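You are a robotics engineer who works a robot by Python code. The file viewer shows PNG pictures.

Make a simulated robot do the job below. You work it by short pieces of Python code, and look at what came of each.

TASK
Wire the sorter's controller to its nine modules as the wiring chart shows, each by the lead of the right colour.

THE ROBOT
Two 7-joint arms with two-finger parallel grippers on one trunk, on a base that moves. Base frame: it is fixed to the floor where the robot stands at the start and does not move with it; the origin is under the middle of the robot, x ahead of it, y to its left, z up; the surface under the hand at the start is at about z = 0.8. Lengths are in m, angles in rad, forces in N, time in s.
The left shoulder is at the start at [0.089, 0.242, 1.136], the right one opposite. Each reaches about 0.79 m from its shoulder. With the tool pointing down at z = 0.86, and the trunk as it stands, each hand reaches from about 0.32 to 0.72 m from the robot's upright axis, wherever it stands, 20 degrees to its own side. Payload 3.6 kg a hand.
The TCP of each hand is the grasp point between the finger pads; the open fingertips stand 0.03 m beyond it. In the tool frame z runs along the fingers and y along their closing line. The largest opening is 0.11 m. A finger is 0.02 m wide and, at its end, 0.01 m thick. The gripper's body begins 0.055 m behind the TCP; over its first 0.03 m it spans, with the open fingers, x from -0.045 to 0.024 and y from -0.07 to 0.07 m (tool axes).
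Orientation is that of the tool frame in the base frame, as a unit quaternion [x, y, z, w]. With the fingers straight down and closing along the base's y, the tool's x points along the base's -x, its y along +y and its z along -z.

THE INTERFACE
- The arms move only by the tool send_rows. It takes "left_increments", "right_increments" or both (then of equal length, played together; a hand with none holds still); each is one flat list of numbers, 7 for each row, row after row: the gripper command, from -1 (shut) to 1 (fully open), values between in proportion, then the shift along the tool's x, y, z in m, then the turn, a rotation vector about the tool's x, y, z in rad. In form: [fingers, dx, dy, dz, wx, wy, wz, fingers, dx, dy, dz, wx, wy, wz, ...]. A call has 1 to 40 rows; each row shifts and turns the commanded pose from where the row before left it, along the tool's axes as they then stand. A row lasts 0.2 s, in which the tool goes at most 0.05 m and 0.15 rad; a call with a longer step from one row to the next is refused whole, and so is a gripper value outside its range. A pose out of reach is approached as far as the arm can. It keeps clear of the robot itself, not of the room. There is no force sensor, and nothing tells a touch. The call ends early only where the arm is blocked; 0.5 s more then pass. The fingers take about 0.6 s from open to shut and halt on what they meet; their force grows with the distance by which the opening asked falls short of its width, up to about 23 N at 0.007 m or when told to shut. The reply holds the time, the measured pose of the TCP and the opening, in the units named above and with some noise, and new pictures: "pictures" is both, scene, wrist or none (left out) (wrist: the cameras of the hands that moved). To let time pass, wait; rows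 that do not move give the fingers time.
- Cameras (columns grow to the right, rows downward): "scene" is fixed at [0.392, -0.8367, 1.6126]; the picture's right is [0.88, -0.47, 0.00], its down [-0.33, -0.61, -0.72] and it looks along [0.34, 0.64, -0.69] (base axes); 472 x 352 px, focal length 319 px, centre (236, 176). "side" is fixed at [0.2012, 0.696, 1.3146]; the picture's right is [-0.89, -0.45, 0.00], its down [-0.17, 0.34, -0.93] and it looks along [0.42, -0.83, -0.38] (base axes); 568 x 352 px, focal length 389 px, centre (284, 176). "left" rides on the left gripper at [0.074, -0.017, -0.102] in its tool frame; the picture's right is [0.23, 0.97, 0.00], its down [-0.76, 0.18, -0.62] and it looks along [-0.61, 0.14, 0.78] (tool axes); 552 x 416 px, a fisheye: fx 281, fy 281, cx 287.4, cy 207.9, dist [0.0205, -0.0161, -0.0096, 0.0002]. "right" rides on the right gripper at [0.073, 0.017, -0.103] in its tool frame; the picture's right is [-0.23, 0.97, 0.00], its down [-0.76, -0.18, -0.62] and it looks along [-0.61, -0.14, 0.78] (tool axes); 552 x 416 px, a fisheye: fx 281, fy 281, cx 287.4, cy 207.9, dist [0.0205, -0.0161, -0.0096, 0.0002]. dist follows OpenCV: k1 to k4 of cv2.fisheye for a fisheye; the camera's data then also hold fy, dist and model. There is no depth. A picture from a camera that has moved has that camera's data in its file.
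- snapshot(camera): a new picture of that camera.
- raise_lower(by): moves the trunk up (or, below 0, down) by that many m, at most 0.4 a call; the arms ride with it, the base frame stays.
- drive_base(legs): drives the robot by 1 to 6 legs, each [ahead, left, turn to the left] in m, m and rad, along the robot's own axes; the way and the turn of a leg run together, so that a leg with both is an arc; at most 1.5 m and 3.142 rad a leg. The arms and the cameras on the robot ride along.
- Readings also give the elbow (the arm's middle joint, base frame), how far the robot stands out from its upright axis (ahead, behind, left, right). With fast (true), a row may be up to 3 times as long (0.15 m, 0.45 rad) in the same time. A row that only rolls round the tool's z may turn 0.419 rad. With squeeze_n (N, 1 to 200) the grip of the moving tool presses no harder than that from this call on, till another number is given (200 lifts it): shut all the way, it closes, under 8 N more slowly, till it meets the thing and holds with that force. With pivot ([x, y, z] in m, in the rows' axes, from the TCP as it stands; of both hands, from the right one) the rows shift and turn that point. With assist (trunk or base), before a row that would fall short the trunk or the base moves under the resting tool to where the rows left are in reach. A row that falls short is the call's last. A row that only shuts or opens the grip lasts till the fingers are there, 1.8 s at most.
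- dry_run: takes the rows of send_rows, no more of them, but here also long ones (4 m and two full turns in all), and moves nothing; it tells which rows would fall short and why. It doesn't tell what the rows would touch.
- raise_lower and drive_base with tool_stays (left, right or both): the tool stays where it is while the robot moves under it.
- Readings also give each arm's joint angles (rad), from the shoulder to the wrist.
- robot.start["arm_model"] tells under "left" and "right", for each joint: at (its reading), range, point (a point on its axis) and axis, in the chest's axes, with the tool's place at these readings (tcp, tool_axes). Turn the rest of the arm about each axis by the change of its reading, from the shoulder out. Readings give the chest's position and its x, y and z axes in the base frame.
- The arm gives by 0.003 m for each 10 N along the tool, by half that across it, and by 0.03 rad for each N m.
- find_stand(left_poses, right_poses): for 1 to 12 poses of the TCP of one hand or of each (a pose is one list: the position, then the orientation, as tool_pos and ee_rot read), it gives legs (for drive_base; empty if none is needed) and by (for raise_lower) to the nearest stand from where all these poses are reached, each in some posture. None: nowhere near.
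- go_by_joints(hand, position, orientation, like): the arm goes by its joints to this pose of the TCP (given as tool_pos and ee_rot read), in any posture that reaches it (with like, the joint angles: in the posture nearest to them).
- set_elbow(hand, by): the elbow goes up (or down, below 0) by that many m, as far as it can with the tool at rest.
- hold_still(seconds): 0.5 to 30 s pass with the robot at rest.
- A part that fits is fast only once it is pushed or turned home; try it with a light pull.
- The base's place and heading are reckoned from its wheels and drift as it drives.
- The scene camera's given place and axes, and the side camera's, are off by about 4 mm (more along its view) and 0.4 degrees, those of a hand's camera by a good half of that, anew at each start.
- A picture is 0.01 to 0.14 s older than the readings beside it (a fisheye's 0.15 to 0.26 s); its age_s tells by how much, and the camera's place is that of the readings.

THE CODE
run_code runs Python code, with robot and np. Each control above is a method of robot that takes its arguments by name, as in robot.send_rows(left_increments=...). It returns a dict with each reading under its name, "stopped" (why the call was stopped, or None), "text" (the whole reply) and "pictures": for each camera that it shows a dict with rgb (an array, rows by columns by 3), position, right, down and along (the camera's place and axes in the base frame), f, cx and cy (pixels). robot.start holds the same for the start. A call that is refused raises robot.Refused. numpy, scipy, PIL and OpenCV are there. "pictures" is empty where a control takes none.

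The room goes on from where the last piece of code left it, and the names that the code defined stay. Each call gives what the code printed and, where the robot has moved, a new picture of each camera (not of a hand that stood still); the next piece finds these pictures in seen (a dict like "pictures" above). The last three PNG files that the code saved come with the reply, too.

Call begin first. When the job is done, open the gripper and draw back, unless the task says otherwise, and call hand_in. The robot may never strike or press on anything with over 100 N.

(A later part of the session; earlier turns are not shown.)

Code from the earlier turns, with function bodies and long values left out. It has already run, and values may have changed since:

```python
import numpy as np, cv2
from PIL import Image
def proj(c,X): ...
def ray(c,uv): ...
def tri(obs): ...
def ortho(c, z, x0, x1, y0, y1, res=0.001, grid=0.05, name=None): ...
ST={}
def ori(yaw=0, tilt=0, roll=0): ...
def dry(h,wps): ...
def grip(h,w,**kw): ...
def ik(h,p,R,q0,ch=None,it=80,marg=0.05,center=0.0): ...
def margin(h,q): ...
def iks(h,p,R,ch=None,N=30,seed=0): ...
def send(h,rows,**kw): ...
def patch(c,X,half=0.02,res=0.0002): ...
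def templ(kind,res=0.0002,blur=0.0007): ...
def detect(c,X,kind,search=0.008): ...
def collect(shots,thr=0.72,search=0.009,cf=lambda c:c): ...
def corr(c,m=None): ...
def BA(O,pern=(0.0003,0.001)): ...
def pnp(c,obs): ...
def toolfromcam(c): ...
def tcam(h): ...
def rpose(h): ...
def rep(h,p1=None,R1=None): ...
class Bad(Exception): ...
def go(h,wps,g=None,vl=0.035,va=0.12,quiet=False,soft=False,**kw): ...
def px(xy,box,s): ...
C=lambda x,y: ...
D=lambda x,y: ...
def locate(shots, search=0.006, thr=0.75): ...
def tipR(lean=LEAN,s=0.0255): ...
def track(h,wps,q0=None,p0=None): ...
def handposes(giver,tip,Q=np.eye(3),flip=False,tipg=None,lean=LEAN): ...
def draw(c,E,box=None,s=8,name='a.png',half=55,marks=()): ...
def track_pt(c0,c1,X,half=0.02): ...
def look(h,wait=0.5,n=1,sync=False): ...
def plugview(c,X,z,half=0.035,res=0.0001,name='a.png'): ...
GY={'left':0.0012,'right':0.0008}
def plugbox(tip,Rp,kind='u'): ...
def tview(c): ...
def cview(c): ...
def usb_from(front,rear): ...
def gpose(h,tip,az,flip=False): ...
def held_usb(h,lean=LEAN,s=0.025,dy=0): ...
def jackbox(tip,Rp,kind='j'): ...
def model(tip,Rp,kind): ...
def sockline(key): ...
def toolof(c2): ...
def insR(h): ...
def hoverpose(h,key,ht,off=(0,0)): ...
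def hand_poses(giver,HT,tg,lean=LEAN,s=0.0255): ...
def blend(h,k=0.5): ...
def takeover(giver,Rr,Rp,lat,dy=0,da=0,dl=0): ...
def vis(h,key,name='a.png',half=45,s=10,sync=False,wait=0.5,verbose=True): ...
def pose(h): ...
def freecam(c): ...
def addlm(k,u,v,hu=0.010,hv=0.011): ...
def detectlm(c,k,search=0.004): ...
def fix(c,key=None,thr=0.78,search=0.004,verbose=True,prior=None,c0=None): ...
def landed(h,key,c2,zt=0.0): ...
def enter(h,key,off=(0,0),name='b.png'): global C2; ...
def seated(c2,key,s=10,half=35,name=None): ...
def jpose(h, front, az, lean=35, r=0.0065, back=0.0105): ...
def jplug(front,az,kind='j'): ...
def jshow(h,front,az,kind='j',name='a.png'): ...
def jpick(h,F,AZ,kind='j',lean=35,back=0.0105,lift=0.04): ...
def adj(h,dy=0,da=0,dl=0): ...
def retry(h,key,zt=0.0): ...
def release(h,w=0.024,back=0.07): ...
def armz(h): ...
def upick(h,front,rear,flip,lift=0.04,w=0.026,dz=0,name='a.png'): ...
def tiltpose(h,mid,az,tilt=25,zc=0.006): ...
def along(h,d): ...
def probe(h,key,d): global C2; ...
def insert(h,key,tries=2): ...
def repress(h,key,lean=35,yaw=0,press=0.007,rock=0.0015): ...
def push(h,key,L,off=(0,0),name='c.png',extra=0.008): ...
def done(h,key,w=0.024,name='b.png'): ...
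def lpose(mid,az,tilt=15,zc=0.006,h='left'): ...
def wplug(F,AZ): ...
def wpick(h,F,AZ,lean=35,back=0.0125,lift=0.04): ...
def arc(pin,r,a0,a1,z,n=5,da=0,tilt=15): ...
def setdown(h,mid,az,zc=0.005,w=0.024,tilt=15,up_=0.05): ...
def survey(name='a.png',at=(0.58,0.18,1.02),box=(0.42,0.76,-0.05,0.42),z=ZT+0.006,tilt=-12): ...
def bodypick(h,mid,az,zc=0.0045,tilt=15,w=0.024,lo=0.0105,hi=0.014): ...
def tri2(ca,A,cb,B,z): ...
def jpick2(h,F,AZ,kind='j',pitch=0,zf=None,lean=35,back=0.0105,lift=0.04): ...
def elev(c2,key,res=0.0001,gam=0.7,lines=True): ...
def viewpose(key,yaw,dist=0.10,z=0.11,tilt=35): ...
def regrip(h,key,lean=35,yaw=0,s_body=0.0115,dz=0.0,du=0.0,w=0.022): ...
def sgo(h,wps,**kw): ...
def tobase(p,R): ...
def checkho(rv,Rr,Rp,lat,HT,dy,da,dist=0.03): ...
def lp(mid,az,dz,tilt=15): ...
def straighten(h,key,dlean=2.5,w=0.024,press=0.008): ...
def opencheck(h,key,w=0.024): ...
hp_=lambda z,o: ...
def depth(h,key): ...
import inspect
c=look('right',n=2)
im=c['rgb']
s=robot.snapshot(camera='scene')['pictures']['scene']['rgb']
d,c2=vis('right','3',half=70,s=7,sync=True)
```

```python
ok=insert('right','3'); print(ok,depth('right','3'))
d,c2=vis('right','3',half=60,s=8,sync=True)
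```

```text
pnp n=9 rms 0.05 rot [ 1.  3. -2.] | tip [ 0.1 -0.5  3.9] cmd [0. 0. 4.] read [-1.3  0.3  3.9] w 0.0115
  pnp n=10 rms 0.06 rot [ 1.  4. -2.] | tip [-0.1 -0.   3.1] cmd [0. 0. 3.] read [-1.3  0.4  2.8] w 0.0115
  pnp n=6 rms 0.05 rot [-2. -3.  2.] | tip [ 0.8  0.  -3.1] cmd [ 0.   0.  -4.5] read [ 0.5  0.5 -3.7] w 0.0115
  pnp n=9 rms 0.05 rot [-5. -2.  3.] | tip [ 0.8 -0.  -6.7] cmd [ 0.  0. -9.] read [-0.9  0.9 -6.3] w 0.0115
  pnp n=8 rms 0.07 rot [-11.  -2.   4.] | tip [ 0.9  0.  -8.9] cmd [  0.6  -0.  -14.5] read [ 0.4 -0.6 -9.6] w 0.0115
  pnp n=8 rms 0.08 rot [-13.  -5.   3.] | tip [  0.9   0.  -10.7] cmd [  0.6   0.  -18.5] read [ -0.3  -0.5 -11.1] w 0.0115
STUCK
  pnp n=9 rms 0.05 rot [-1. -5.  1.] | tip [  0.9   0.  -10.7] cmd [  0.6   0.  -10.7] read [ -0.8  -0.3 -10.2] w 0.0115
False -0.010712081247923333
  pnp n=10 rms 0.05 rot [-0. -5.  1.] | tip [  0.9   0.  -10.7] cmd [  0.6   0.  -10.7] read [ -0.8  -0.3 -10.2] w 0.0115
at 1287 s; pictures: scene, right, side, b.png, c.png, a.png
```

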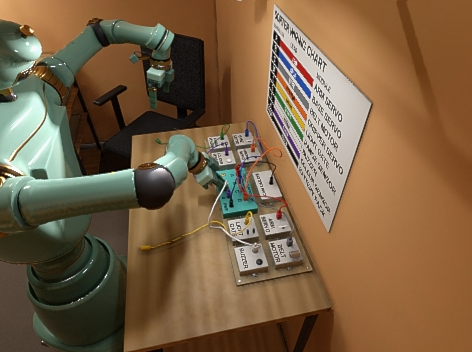

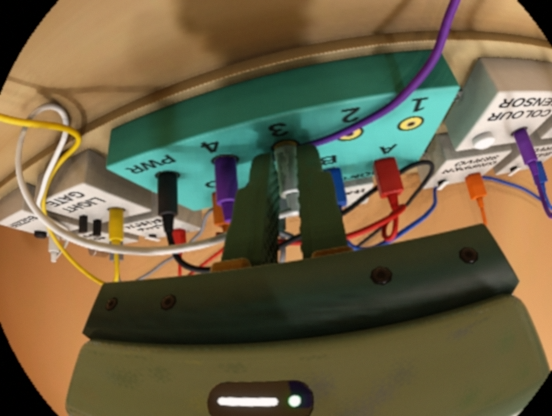

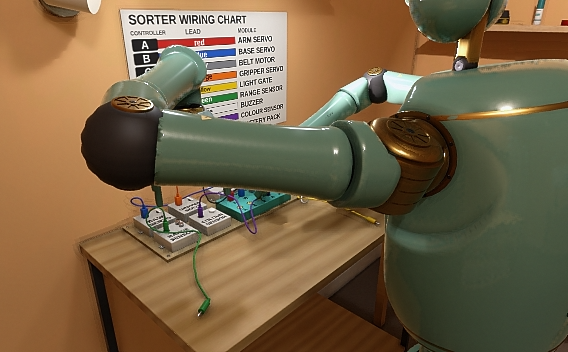

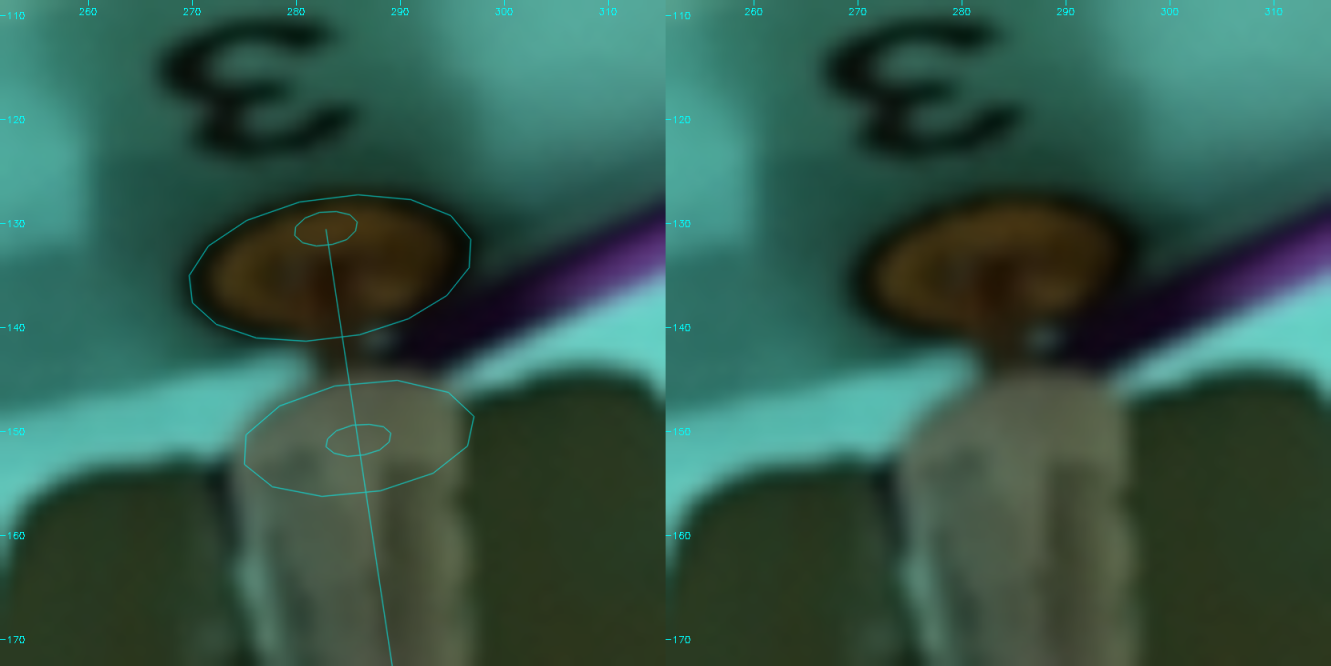

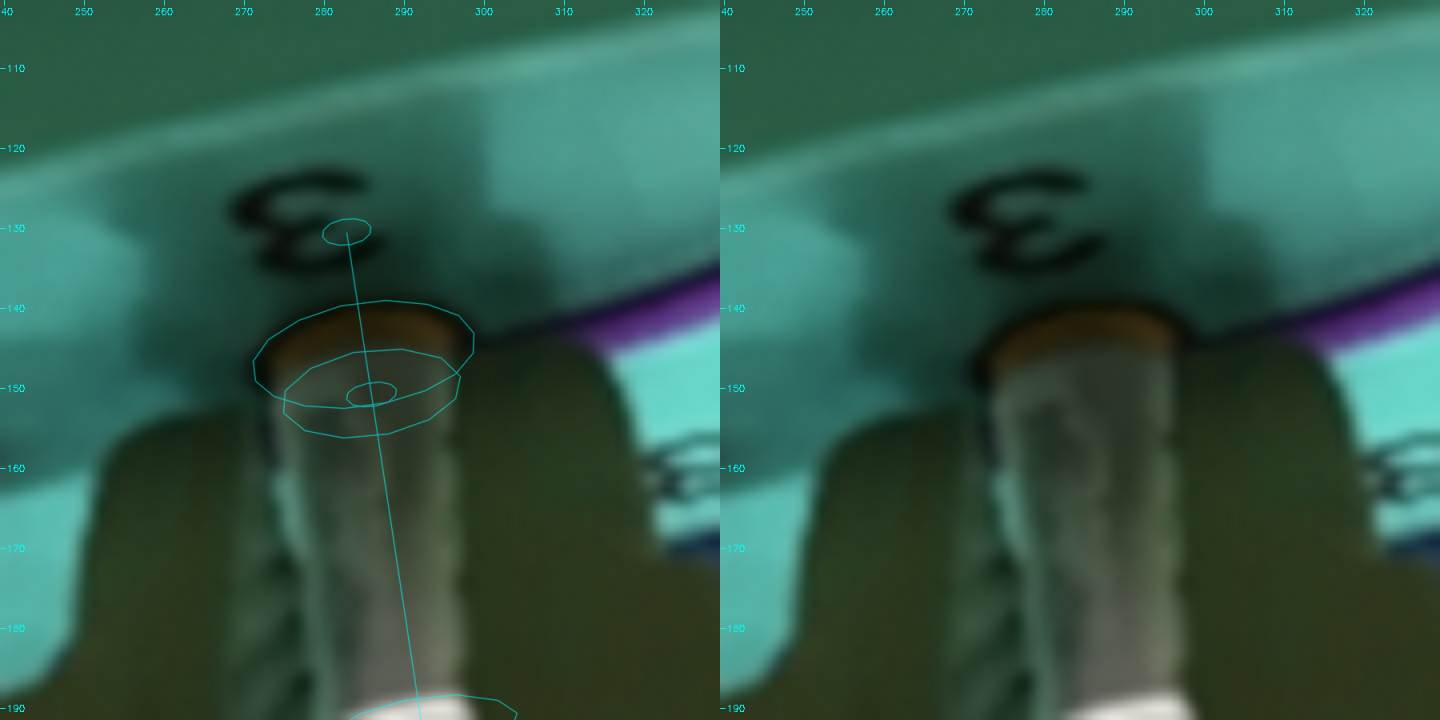

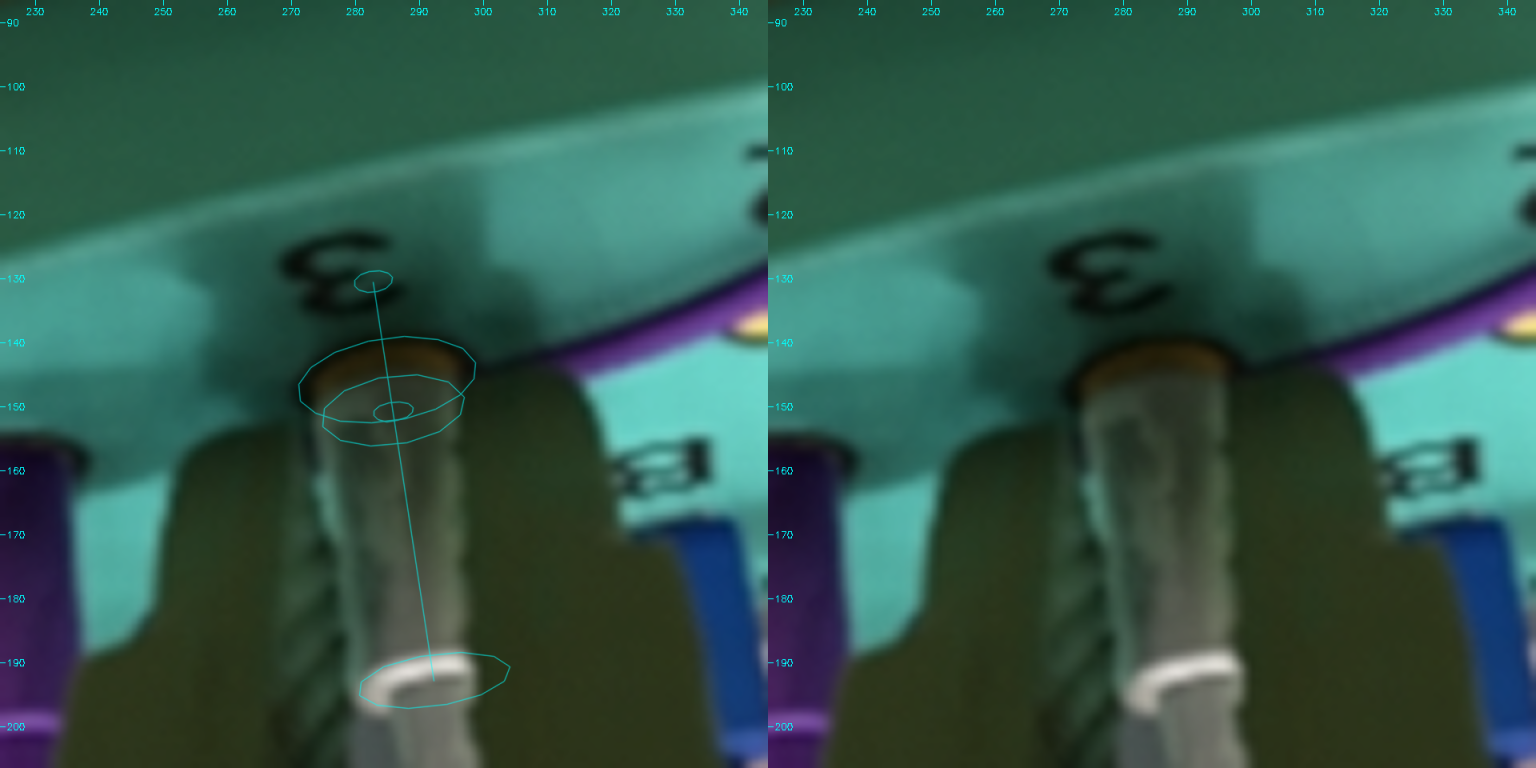

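```python
opencheck('right','3',w=0.026); d,c2=vis('right','3',half=60,s=8,sync=True)
```

```text
pnp n=9 rms 0.08 rot [ 1. -2.  0.] | tip [ 0.2  0.2 -9.5] cmd [  0.9   0.  -10.7] read [-0.4  0.6 -8.7] w 0.0265
  pnp n=9 rms 0.07 rot [-0. -1. -0.] | tip [ 0.2  0.2 -9.4] cmd [ 0.2  0.2 -9.5] read [-0.4  0.5 -8.7] w 0.0265
at 1288 s; pictures: scene, right, side, b.png, a.png
```

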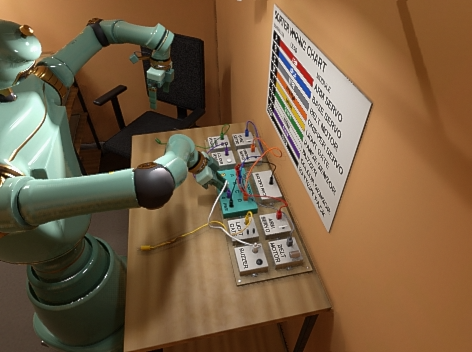

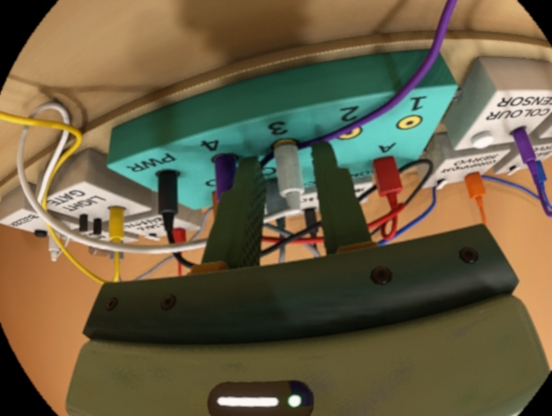

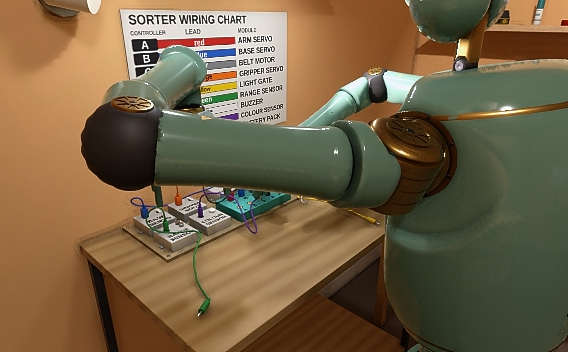

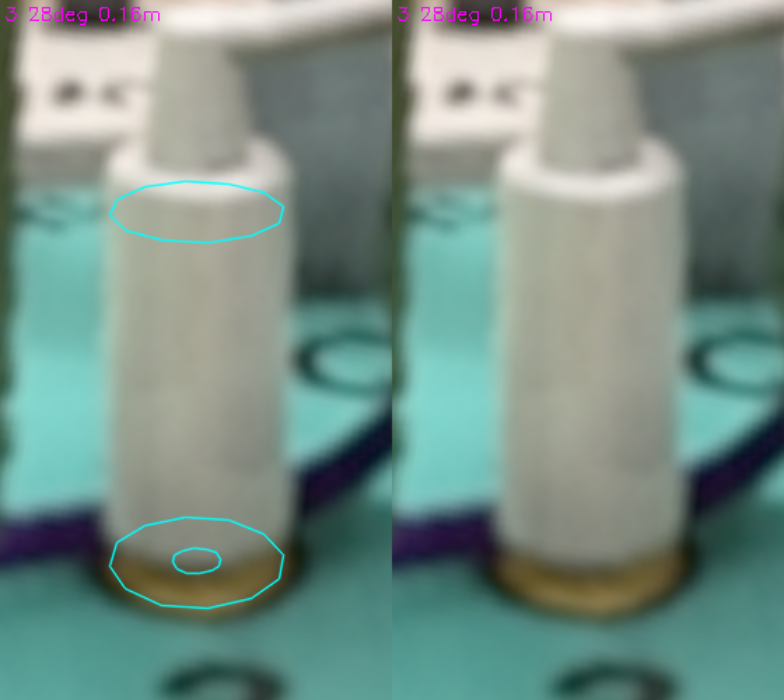

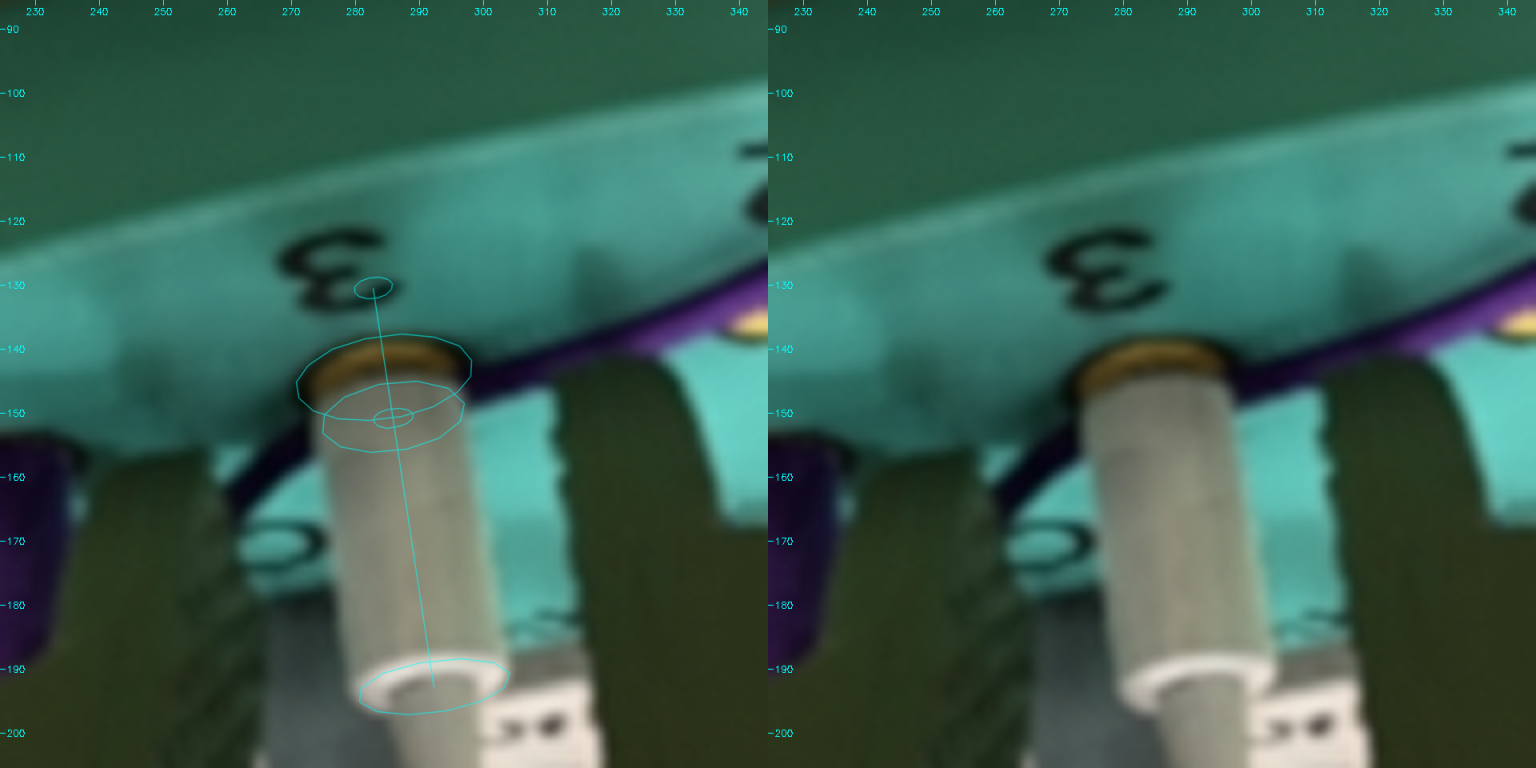

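```python
go('right',[hoverpose('right','3',-0.0108,(0.0008,0.0))],vl=0.003,quiet=True)
d,c2=vis('right','3',None,sync=True)
grip('right',0); print(ST['right_width'])
d,c2=vis('right','3',None,sync=True)
go('right',[hoverpose('right','3',0.006,(0.0005,0.0))],vl=0.003,quiet=True)
d,c2=vis('right','3',half=60,s=8,sync=True)
```

```text
pnp n=9 rms 0.06 rot [ 0.  3. -3.] | tip [  0.3  -0.6 -10.6] cmd [  0.8   0.  -10.8] read [ -1.7   0.3 -10.4] w 0.0265
0.0115
  pnp n=9 rms 0.06 rot [ 1.  2. -1.] | tip [  0.9   0.  -10.9] cmd [  0.3  -0.6 -10.6] read [ -1.4   0.8 -10.7] w 0.0115
  pnp n=10 rms 0.08 rot [ 0.  2. -3.] | tip [-0.3 -0.8  6.1] cmd [0.5 0.  6. ] read [-0.9  0.5  7.1] w 0.0115
at 1293 s; pictures: scene, right, side, a.png
```

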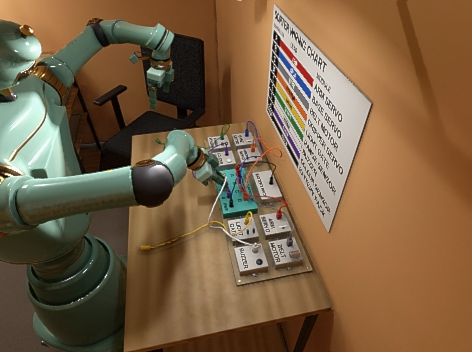

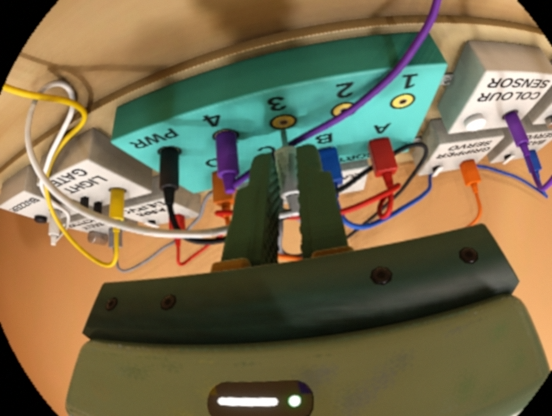

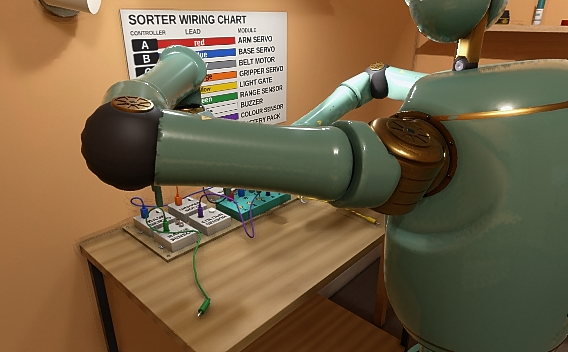

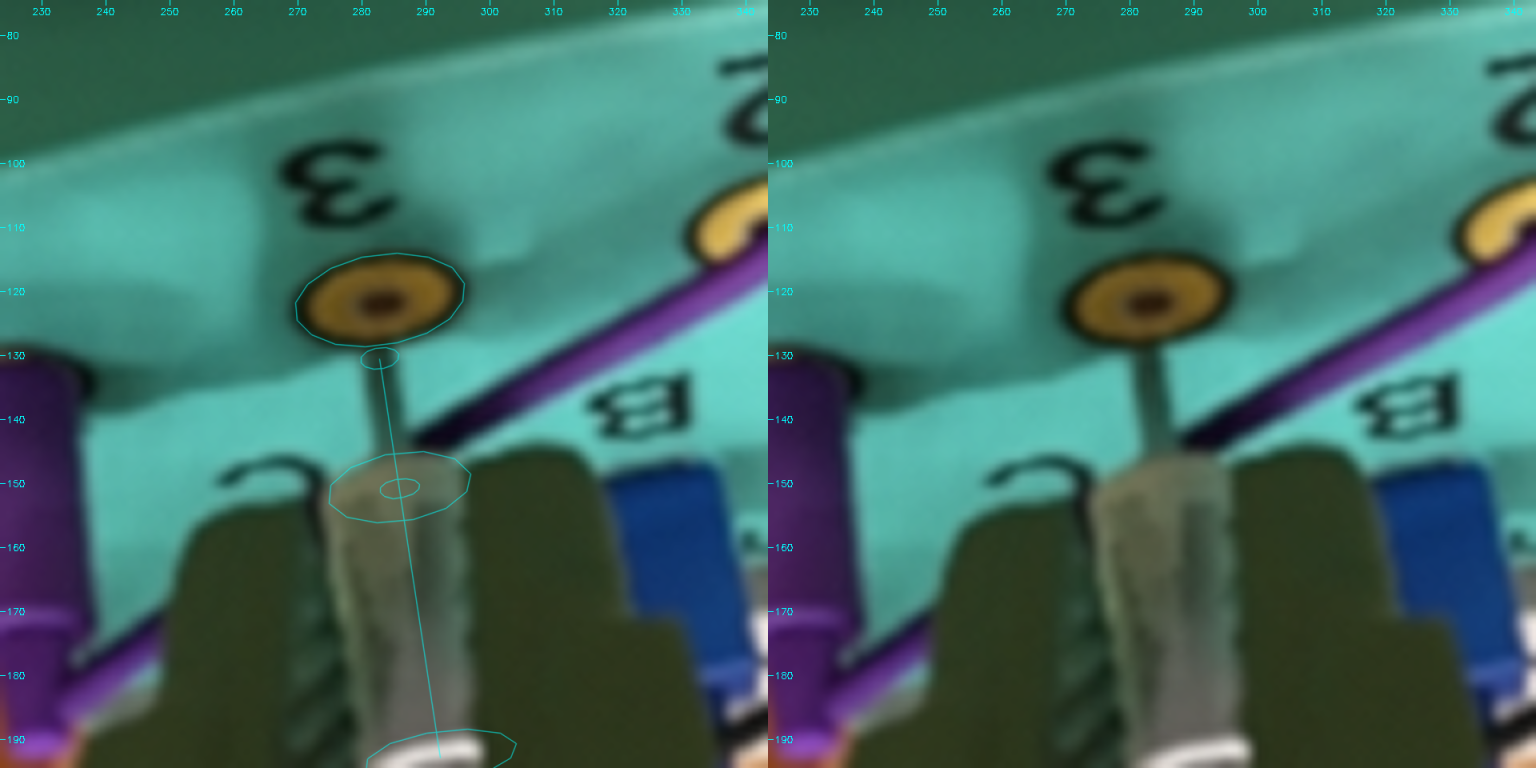

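```python
sgo('right',[hoverpose('right','3',0.012,(-0.05,0.0)),hoverpose('right','3',0.06,(-0.09,-0.10)),hoverpose('right','3',0.07,(-0.10,-0.22))],vl=0.012)
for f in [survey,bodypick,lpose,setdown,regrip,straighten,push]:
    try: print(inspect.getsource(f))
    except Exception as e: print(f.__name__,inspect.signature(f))
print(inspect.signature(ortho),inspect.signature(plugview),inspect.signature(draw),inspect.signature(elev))
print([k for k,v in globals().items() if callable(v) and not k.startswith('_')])
```

```text
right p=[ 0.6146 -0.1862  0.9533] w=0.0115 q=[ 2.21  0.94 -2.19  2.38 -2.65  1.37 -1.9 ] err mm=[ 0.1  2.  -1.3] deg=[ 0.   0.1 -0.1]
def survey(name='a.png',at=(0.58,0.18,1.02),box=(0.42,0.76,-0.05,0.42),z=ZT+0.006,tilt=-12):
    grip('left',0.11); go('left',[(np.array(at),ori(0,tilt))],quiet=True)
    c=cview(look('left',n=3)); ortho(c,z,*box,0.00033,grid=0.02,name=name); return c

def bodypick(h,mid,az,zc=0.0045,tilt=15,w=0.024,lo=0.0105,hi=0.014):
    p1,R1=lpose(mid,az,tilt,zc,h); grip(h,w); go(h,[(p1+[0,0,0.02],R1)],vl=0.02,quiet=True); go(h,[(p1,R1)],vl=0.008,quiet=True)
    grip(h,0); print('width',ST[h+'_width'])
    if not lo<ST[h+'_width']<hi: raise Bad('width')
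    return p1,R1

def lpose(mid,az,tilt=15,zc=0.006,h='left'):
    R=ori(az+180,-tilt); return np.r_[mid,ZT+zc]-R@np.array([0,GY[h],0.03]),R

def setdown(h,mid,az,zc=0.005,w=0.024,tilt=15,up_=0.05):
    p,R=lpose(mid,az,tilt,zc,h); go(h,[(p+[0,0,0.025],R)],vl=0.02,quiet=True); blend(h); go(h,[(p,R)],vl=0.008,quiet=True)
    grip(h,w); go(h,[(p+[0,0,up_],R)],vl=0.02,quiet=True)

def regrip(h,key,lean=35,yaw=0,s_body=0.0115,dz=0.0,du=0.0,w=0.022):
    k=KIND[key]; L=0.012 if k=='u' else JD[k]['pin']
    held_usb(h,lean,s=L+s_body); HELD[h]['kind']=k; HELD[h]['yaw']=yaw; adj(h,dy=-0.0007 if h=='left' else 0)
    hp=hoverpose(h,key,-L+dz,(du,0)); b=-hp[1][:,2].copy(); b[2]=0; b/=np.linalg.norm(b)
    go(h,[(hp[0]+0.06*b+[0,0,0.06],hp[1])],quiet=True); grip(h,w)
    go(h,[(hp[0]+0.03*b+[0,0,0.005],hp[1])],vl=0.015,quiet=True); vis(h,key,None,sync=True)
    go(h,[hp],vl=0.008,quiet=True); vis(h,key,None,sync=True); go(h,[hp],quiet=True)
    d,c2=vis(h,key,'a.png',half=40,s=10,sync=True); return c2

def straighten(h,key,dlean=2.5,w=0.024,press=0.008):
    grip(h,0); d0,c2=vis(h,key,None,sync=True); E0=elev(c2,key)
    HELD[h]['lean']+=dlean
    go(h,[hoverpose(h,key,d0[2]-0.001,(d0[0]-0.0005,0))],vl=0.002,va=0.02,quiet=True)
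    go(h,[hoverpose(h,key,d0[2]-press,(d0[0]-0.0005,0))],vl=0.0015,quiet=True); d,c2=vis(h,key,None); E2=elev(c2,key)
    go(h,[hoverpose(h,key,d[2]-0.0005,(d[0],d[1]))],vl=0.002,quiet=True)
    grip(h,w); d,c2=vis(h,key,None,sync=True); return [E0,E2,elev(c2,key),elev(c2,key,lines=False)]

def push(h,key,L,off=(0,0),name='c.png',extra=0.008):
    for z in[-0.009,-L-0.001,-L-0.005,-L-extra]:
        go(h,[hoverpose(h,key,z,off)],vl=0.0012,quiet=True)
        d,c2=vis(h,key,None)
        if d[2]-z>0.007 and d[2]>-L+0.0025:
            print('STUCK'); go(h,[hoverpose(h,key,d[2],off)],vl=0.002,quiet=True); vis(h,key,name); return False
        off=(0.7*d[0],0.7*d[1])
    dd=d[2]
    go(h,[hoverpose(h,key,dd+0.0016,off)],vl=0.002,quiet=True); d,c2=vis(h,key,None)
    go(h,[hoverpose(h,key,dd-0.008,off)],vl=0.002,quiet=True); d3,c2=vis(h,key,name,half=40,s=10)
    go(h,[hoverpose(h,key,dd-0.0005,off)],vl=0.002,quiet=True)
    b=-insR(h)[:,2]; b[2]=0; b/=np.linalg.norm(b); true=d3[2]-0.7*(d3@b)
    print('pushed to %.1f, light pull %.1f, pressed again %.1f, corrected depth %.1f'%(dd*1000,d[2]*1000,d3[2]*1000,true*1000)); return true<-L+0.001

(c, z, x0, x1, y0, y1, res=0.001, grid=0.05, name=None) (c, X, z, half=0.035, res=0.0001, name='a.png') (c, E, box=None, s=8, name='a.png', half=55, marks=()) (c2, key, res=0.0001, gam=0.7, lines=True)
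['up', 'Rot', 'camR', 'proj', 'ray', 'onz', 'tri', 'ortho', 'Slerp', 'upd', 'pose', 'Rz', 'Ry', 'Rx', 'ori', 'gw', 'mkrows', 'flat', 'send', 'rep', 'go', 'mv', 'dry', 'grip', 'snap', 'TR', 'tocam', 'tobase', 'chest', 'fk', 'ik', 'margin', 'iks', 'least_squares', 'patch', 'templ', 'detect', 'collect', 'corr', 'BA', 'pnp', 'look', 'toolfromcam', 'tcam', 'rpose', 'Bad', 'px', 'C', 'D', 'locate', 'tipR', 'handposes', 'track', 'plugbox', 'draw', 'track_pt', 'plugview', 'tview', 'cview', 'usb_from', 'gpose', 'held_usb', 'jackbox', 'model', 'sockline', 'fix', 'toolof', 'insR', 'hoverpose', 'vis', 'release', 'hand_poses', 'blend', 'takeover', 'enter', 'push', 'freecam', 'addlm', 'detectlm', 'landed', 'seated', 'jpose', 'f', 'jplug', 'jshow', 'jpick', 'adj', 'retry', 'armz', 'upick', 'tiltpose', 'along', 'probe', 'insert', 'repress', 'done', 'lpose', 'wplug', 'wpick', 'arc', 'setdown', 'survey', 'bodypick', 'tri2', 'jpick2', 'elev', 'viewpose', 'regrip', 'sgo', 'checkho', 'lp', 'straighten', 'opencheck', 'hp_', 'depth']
at 1298 s; pictures: scene, right, side
```

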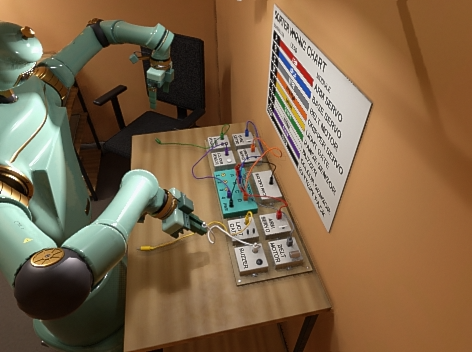

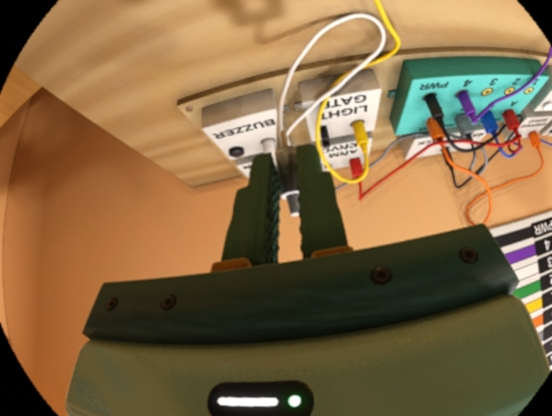

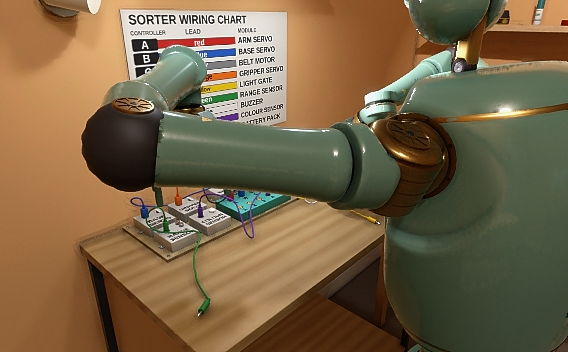

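```python
sgo('left',[(np.array([0.60,0.24,0.99]),ori(0,15))],quiet=True); cA=cview(look('left',n=3)); Image.fromarray(cv2.resize(cA['rgb'],None,fx=2.5,fy=2.5,interpolation=cv2.INTER_CUBIC)).save('a.png')
sgo('left',[(np.array([0.60,0.13,0.99]),ori(0,15))],quiet=True); cB=cview(look('left',n=3)); Image.fromarray(cv2.resize(cB['rgb'],None,fx=2.5,fy=2.5,interpolation=cv2.INTER_CUBIC)).save('b.png')
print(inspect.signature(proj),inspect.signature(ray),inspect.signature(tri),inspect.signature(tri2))
```

```text
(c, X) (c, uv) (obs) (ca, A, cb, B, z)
at 1302 s; pictures: scene, left, side, a.png, b.png
```

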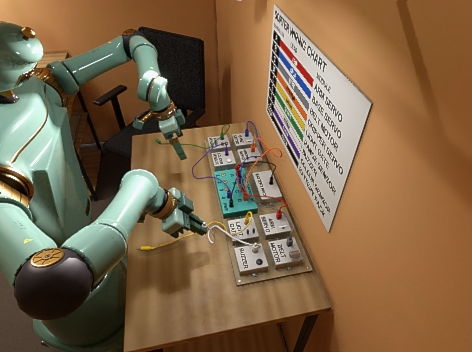

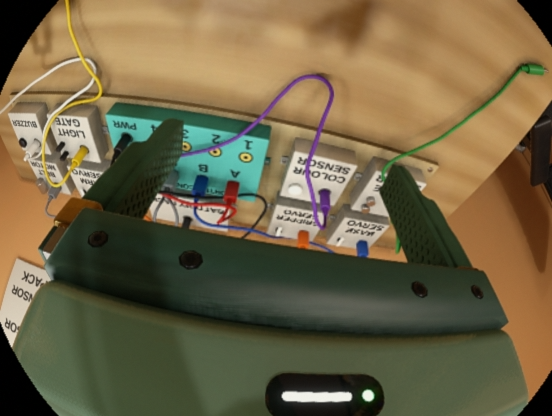

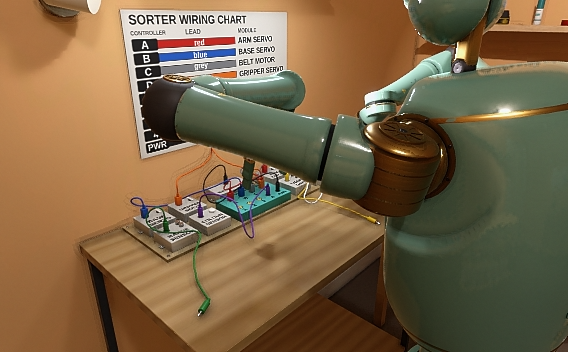

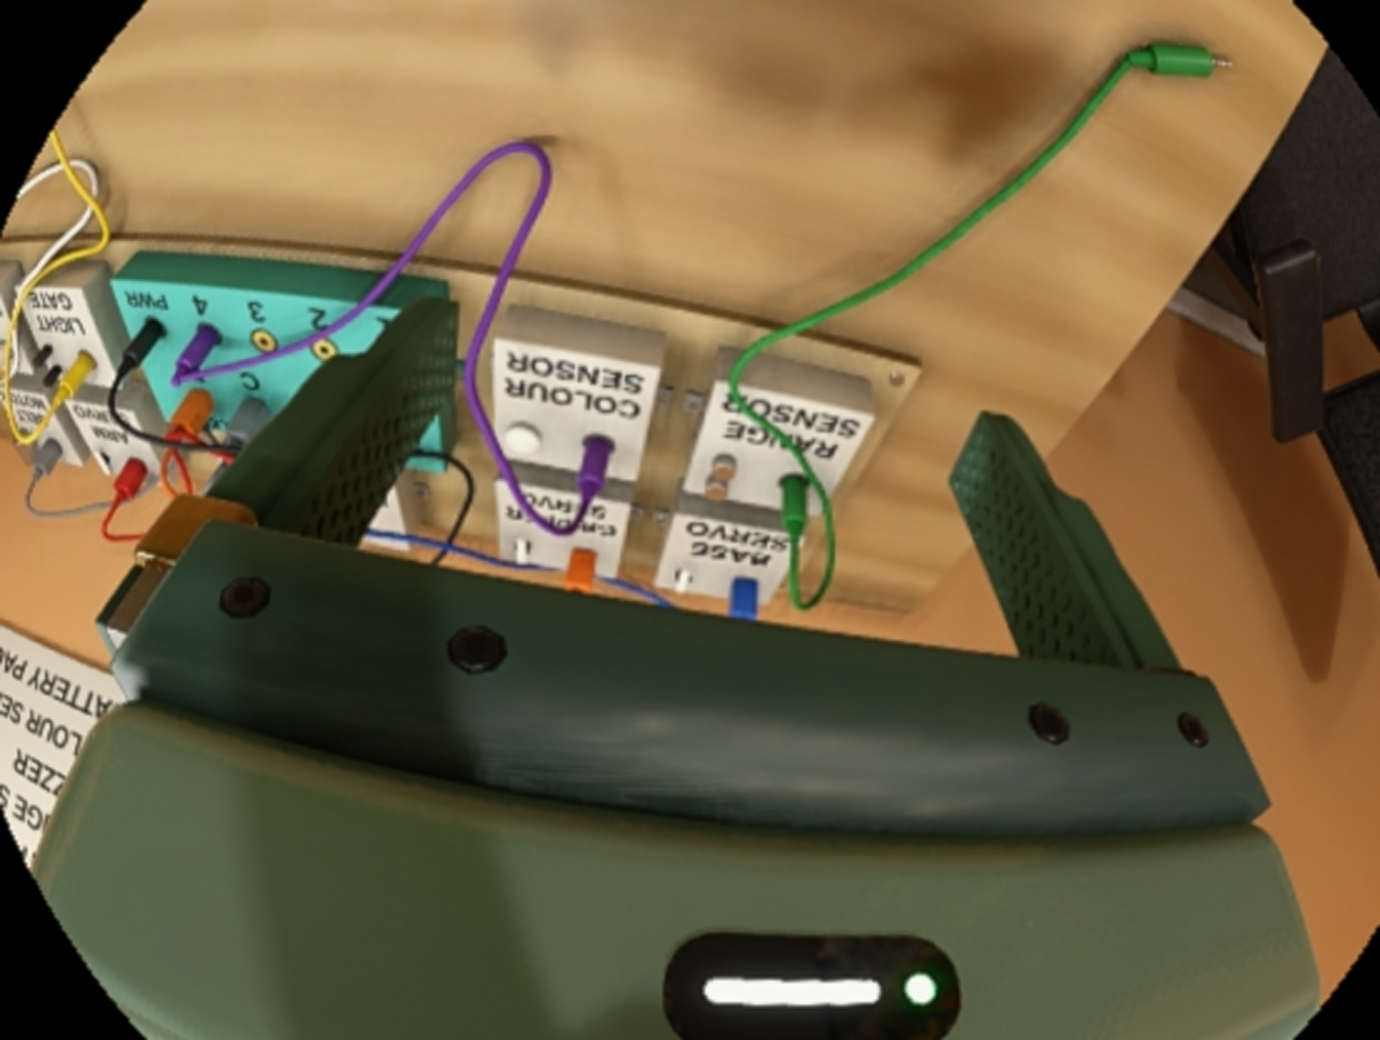

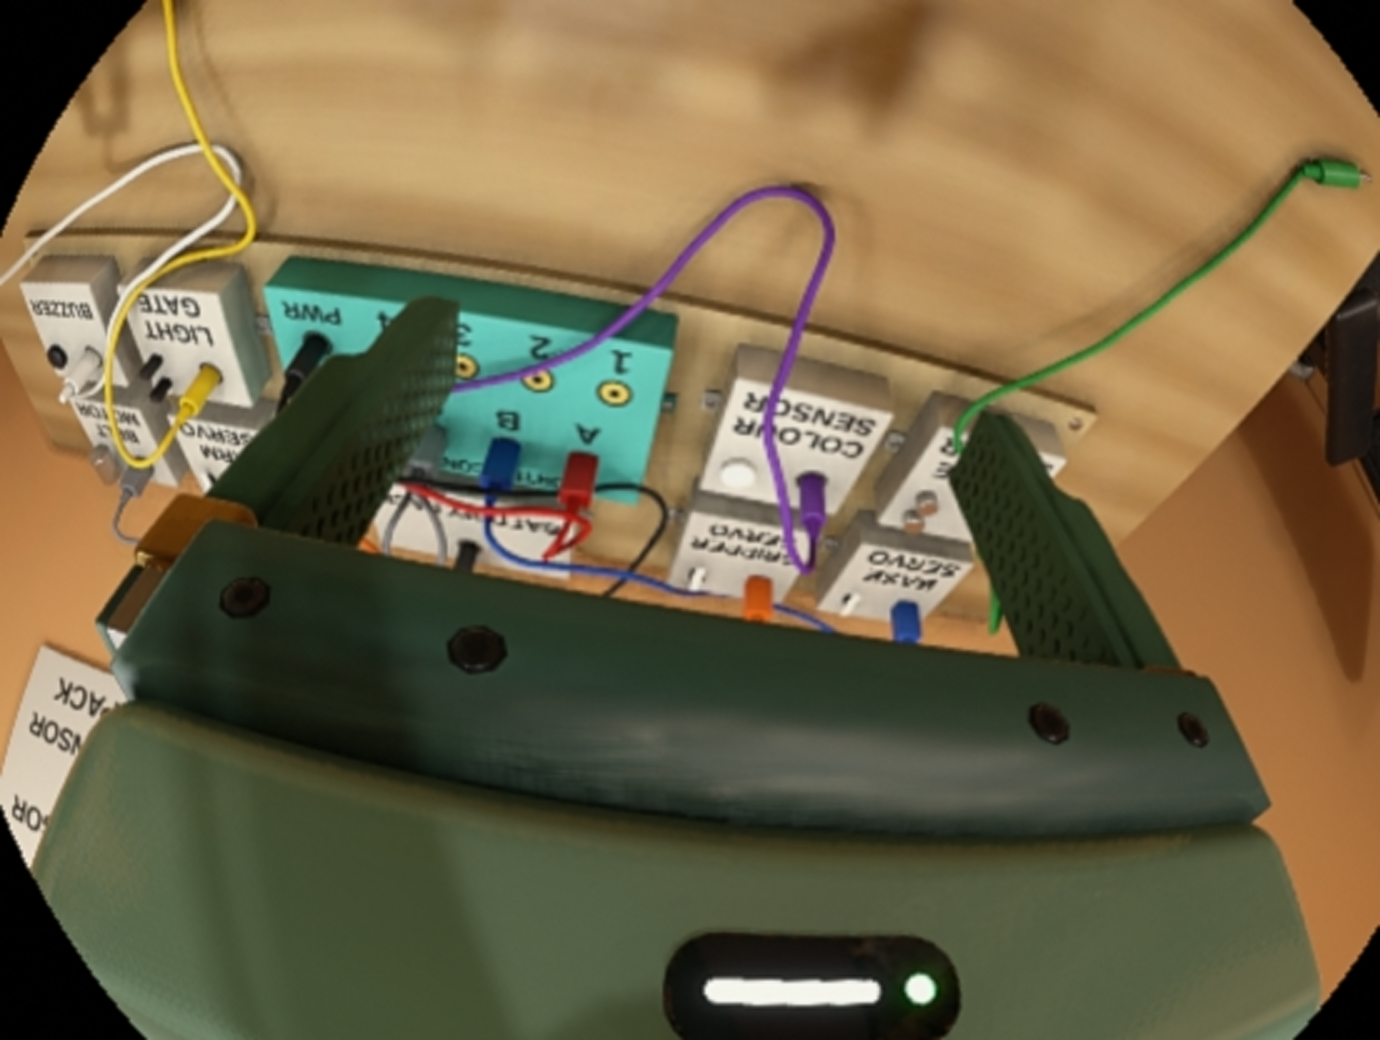

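```python
from scipy.interpolate import splprep,splev
def dens(P,n=400):
    P=(np.array(P,float)+0.5)/2.5-0.5; t,_=splprep(P.T,s=0,k=2); return np.array(splev(np.linspace(0,1,n),t)).T
def curve3(ca,PA,cb,PB,win=0.22):
    B=dens(PB); rb=np.array([ray(cb,b) for b in B]); out=[]
    A=dens(PA,25)
    for i,a in enumerate(A):
        ra=ray(ca,a); best=None
        for j in range(len(B)):
            if abs(j/len(B)-i/len(A))>win: continue
            M=np.array([ra,-rb[j]]).T; s,res,_,_=np.linalg.lstsq(M,cb['position']-ca['position'],rcond=None)
            X1=ca['position']+s[0]*ra; X2=cb['position']+s[1]*rb[j]; e=np.linalg.norm(X1-X2)
            if 0.795<X1[2]<0.97 and (best is None or e<best[0]): best=(e,(X1+X2)/2,j)
        out.append(best); print(i,None if best is None else (np.round(best[1],4),round(best[0]*1000,1),best[2]))
    return out
o=curve3(cA,[(262,358),(320,335),(365,305),(410,252),(450,197),(490,158),(522,147),(543,158),(546,185),(525,232),(498,295),(472,355),(475,410),(505,475),(540,523),(560,530)],
 cB,[(455,389),(520,374),(590,345),(650,298),(700,240),(745,202),(785,191),(815,203),(830,235),(815,285),(790,355),(770,420),(780,490),(795,550),(807,572)])
```

```text
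0 (array([0.745 , 0.0302, 0.8413]), np.float64(0.1), 3)
1 (array([0.7385, 0.049 , 0.8376]), np.float64(0.1), 23)
2 (array([0.7275, 0.068 , 0.8366]), np.float64(0.2), 44)
3 (array([0.718 , 0.0832, 0.8328]), np.float64(0.1), 63)
4 (array([0.706 , 0.0963, 0.8296]), np.float64(0.1), 82)
5 (array([0.6931, 0.1067, 0.8261]), np.float64(0.1), 100)
6 (array([0.6817, 0.1146, 0.8204]), np.float64(0.2), 117)
7 (array([0.6709, 0.1213, 0.8134]), np.float64(0.3), 134)
8 (array([0.661 , 0.1282, 0.8065]), np.float64(0.1), 150)
9 (array([0.6119, 0.161 , 0.8757]), np.float64(0.1), 226)
10 (array([0.6184, 0.1619, 0.8475]), np.float64(0.1), 214)
11 (array([0.6308, 0.1674, 0.8218]), np.float64(0.1), 214)
12 (array([0.6393, 0.1732, 0.8299]), np.float64(0.3), 230)
13 (array([0.6484, 0.1716, 0.8392]), np.float64(0.3), 246)
14 (array([0.6556, 0.169 , 0.8493]), np.float64(0.3), 260)
15 (array([0.6638, 0.1671, 0.8586]), np.float64(0.1), 276)
16 (array([0.6707, 0.1649, 0.8687]), np.float64(0.2), 291)
17 (array([0.6766, 0.1624, 0.8793]), np.float64(0.3), 306)
18 (array([0.6843, 0.1619, 0.8882]), np.float64(0.1), 322)
19 (array([0.6919, 0.165 , 0.8973]), np.float64(0.3), 339)
20 (array([0.7004, 0.17  , 0.9038]), np.float64(0.3), 354)
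21 (array([0.7128, 0.1758, 0.9056]), np.float64(0.0), 367)
22 (array([0.7258, 0.1824, 0.9082]), np.float64(0.3), 381)
23 (array([0.7372, 0.1905, 0.9111]), np.float64(0.2), 394)
24 (array([0.7603, 0.2007, 0.8992]), np.float64(0.3), 399)
at 1302 s; pictures: none, as the robot has not moved
```

```python
R=ori(0,35); X=np.array([0.647,0.171,0.838]); off=R@np.array([0,GY['left'],0.019]); p=X-off
path=[np.array(a) for a in[(0.665,0.155,0.90),(0.71,0.14,0.965),(0.77,0.13,0.985),(0.83,0.13,0.965),(0.855,0.13,0.94)]]
print(dry('left',[(p-0.05*R[:,2],R),(p,R)]+[(a-off,R) for a in path]))
grip('left',0.032); sgo('left',[(p-0.06*R[:,2]+[0,0,0.02],R),(p-0.04*R[:,2],R)],vl=0.02,quiet=True); blend('left',0.8); sgo('left',[(p,R)],vl=0.008)
c=look('left',n=2); Image.fromarray(cv2.resize(c['rgb'][40:300,150:450],None,fx=4,fy=4,interpolation=cv2.INTER_CUBIC)).save('a.png')
```

```text
every row is in reach
  blend left [-0.6  0.6  0.4] [-2.3  4.2  1.7]
left p=[0.636  0.17   0.8533] w=0.0317 q=[ 1.62  0.65 -1.85  2.12  1.12 -1.61  2.16] err mm=[-0.1  0.2 -0.3] deg=[-0.1 -0.3  0.1]
at 1307 s; pictures: scene, left, side, a.png
```

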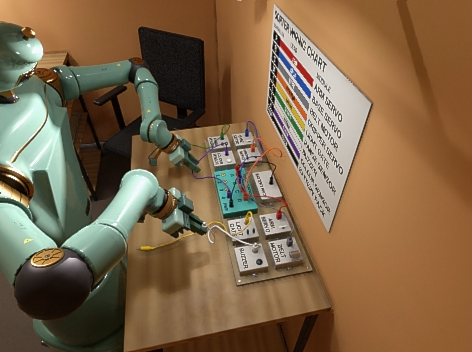

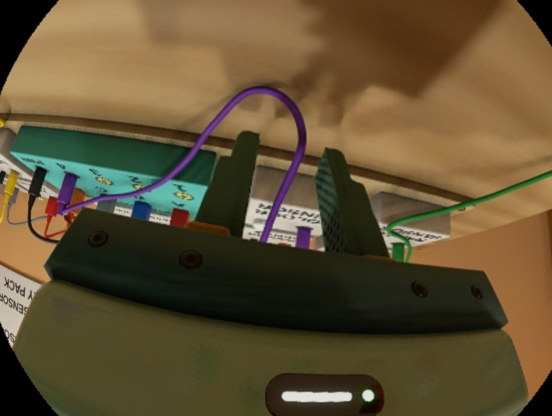

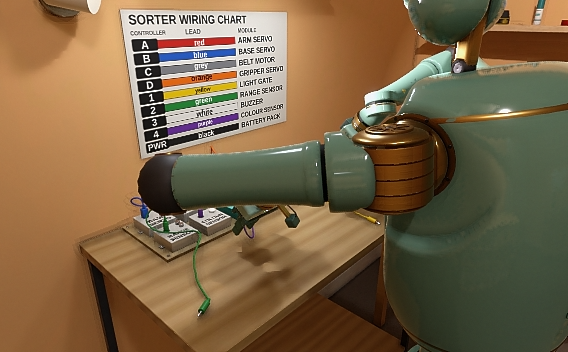

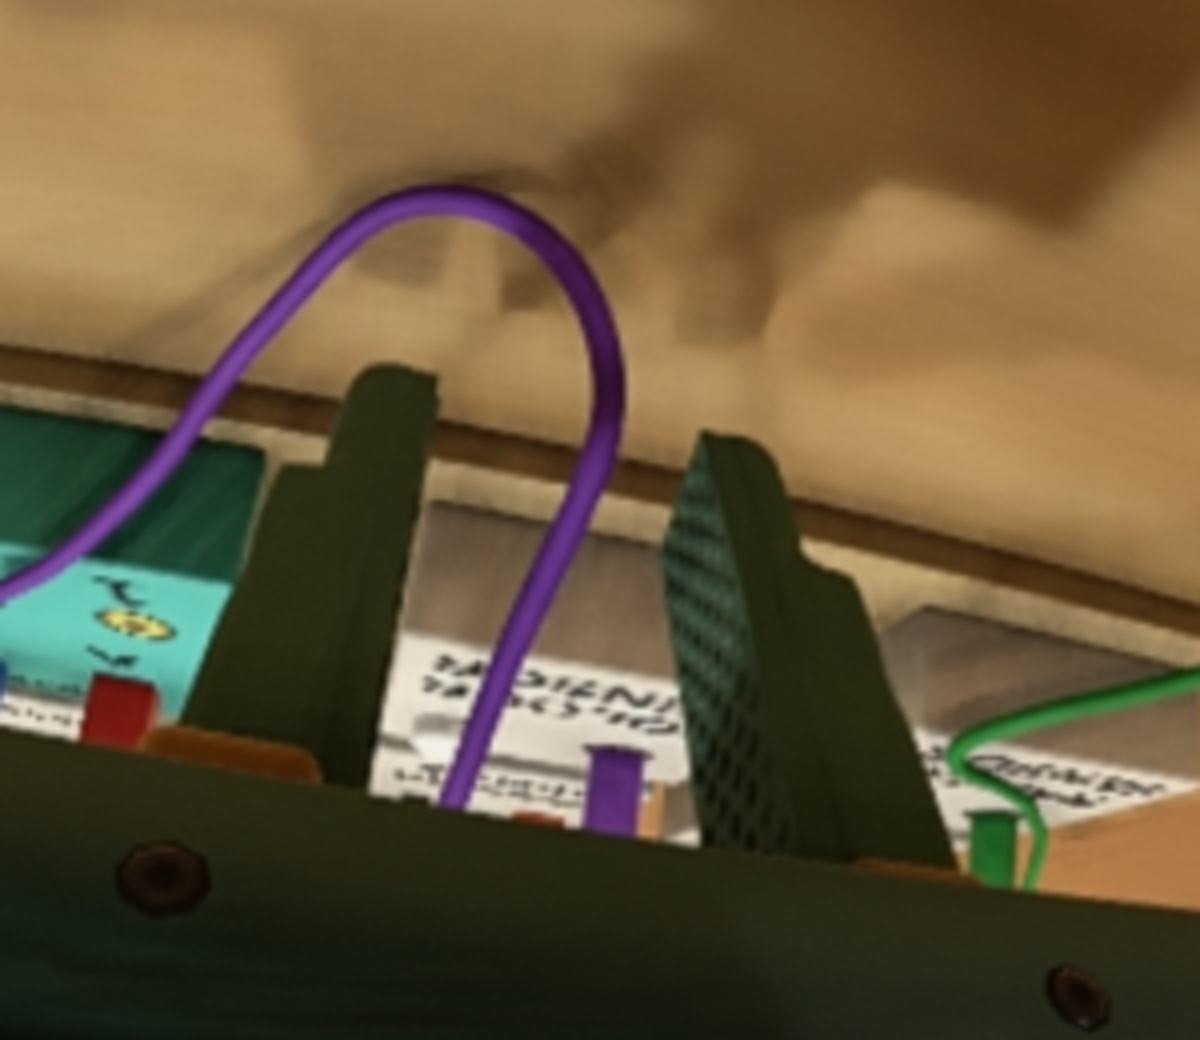

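```python
grip('left',0); print(ST['left_width'])
sgo('left',[(a-off,R) for a in path[:2]],vl=0.012)
c=look('left',n=2)
s=robot.snapshot(camera='scene')['pictures']['scene']['rgb']; Image.fromarray(cv2.resize(s[90:260,140:340],None,fx=5,fy=5,interpolation=cv2.INTER_CUBIC)).save('b.png')
```

```text
0.0032
left p=[0.6994 0.1378 0.9806] w=0.0032 q=[ 1.87  0.54 -1.69  1.92  1.52 -1.66  1.97] err mm=[ 0.3 -1.   0. ] deg=[-0.1 -0.3  0.1]
at 1312 s; pictures: scene, left, side, b.png
```

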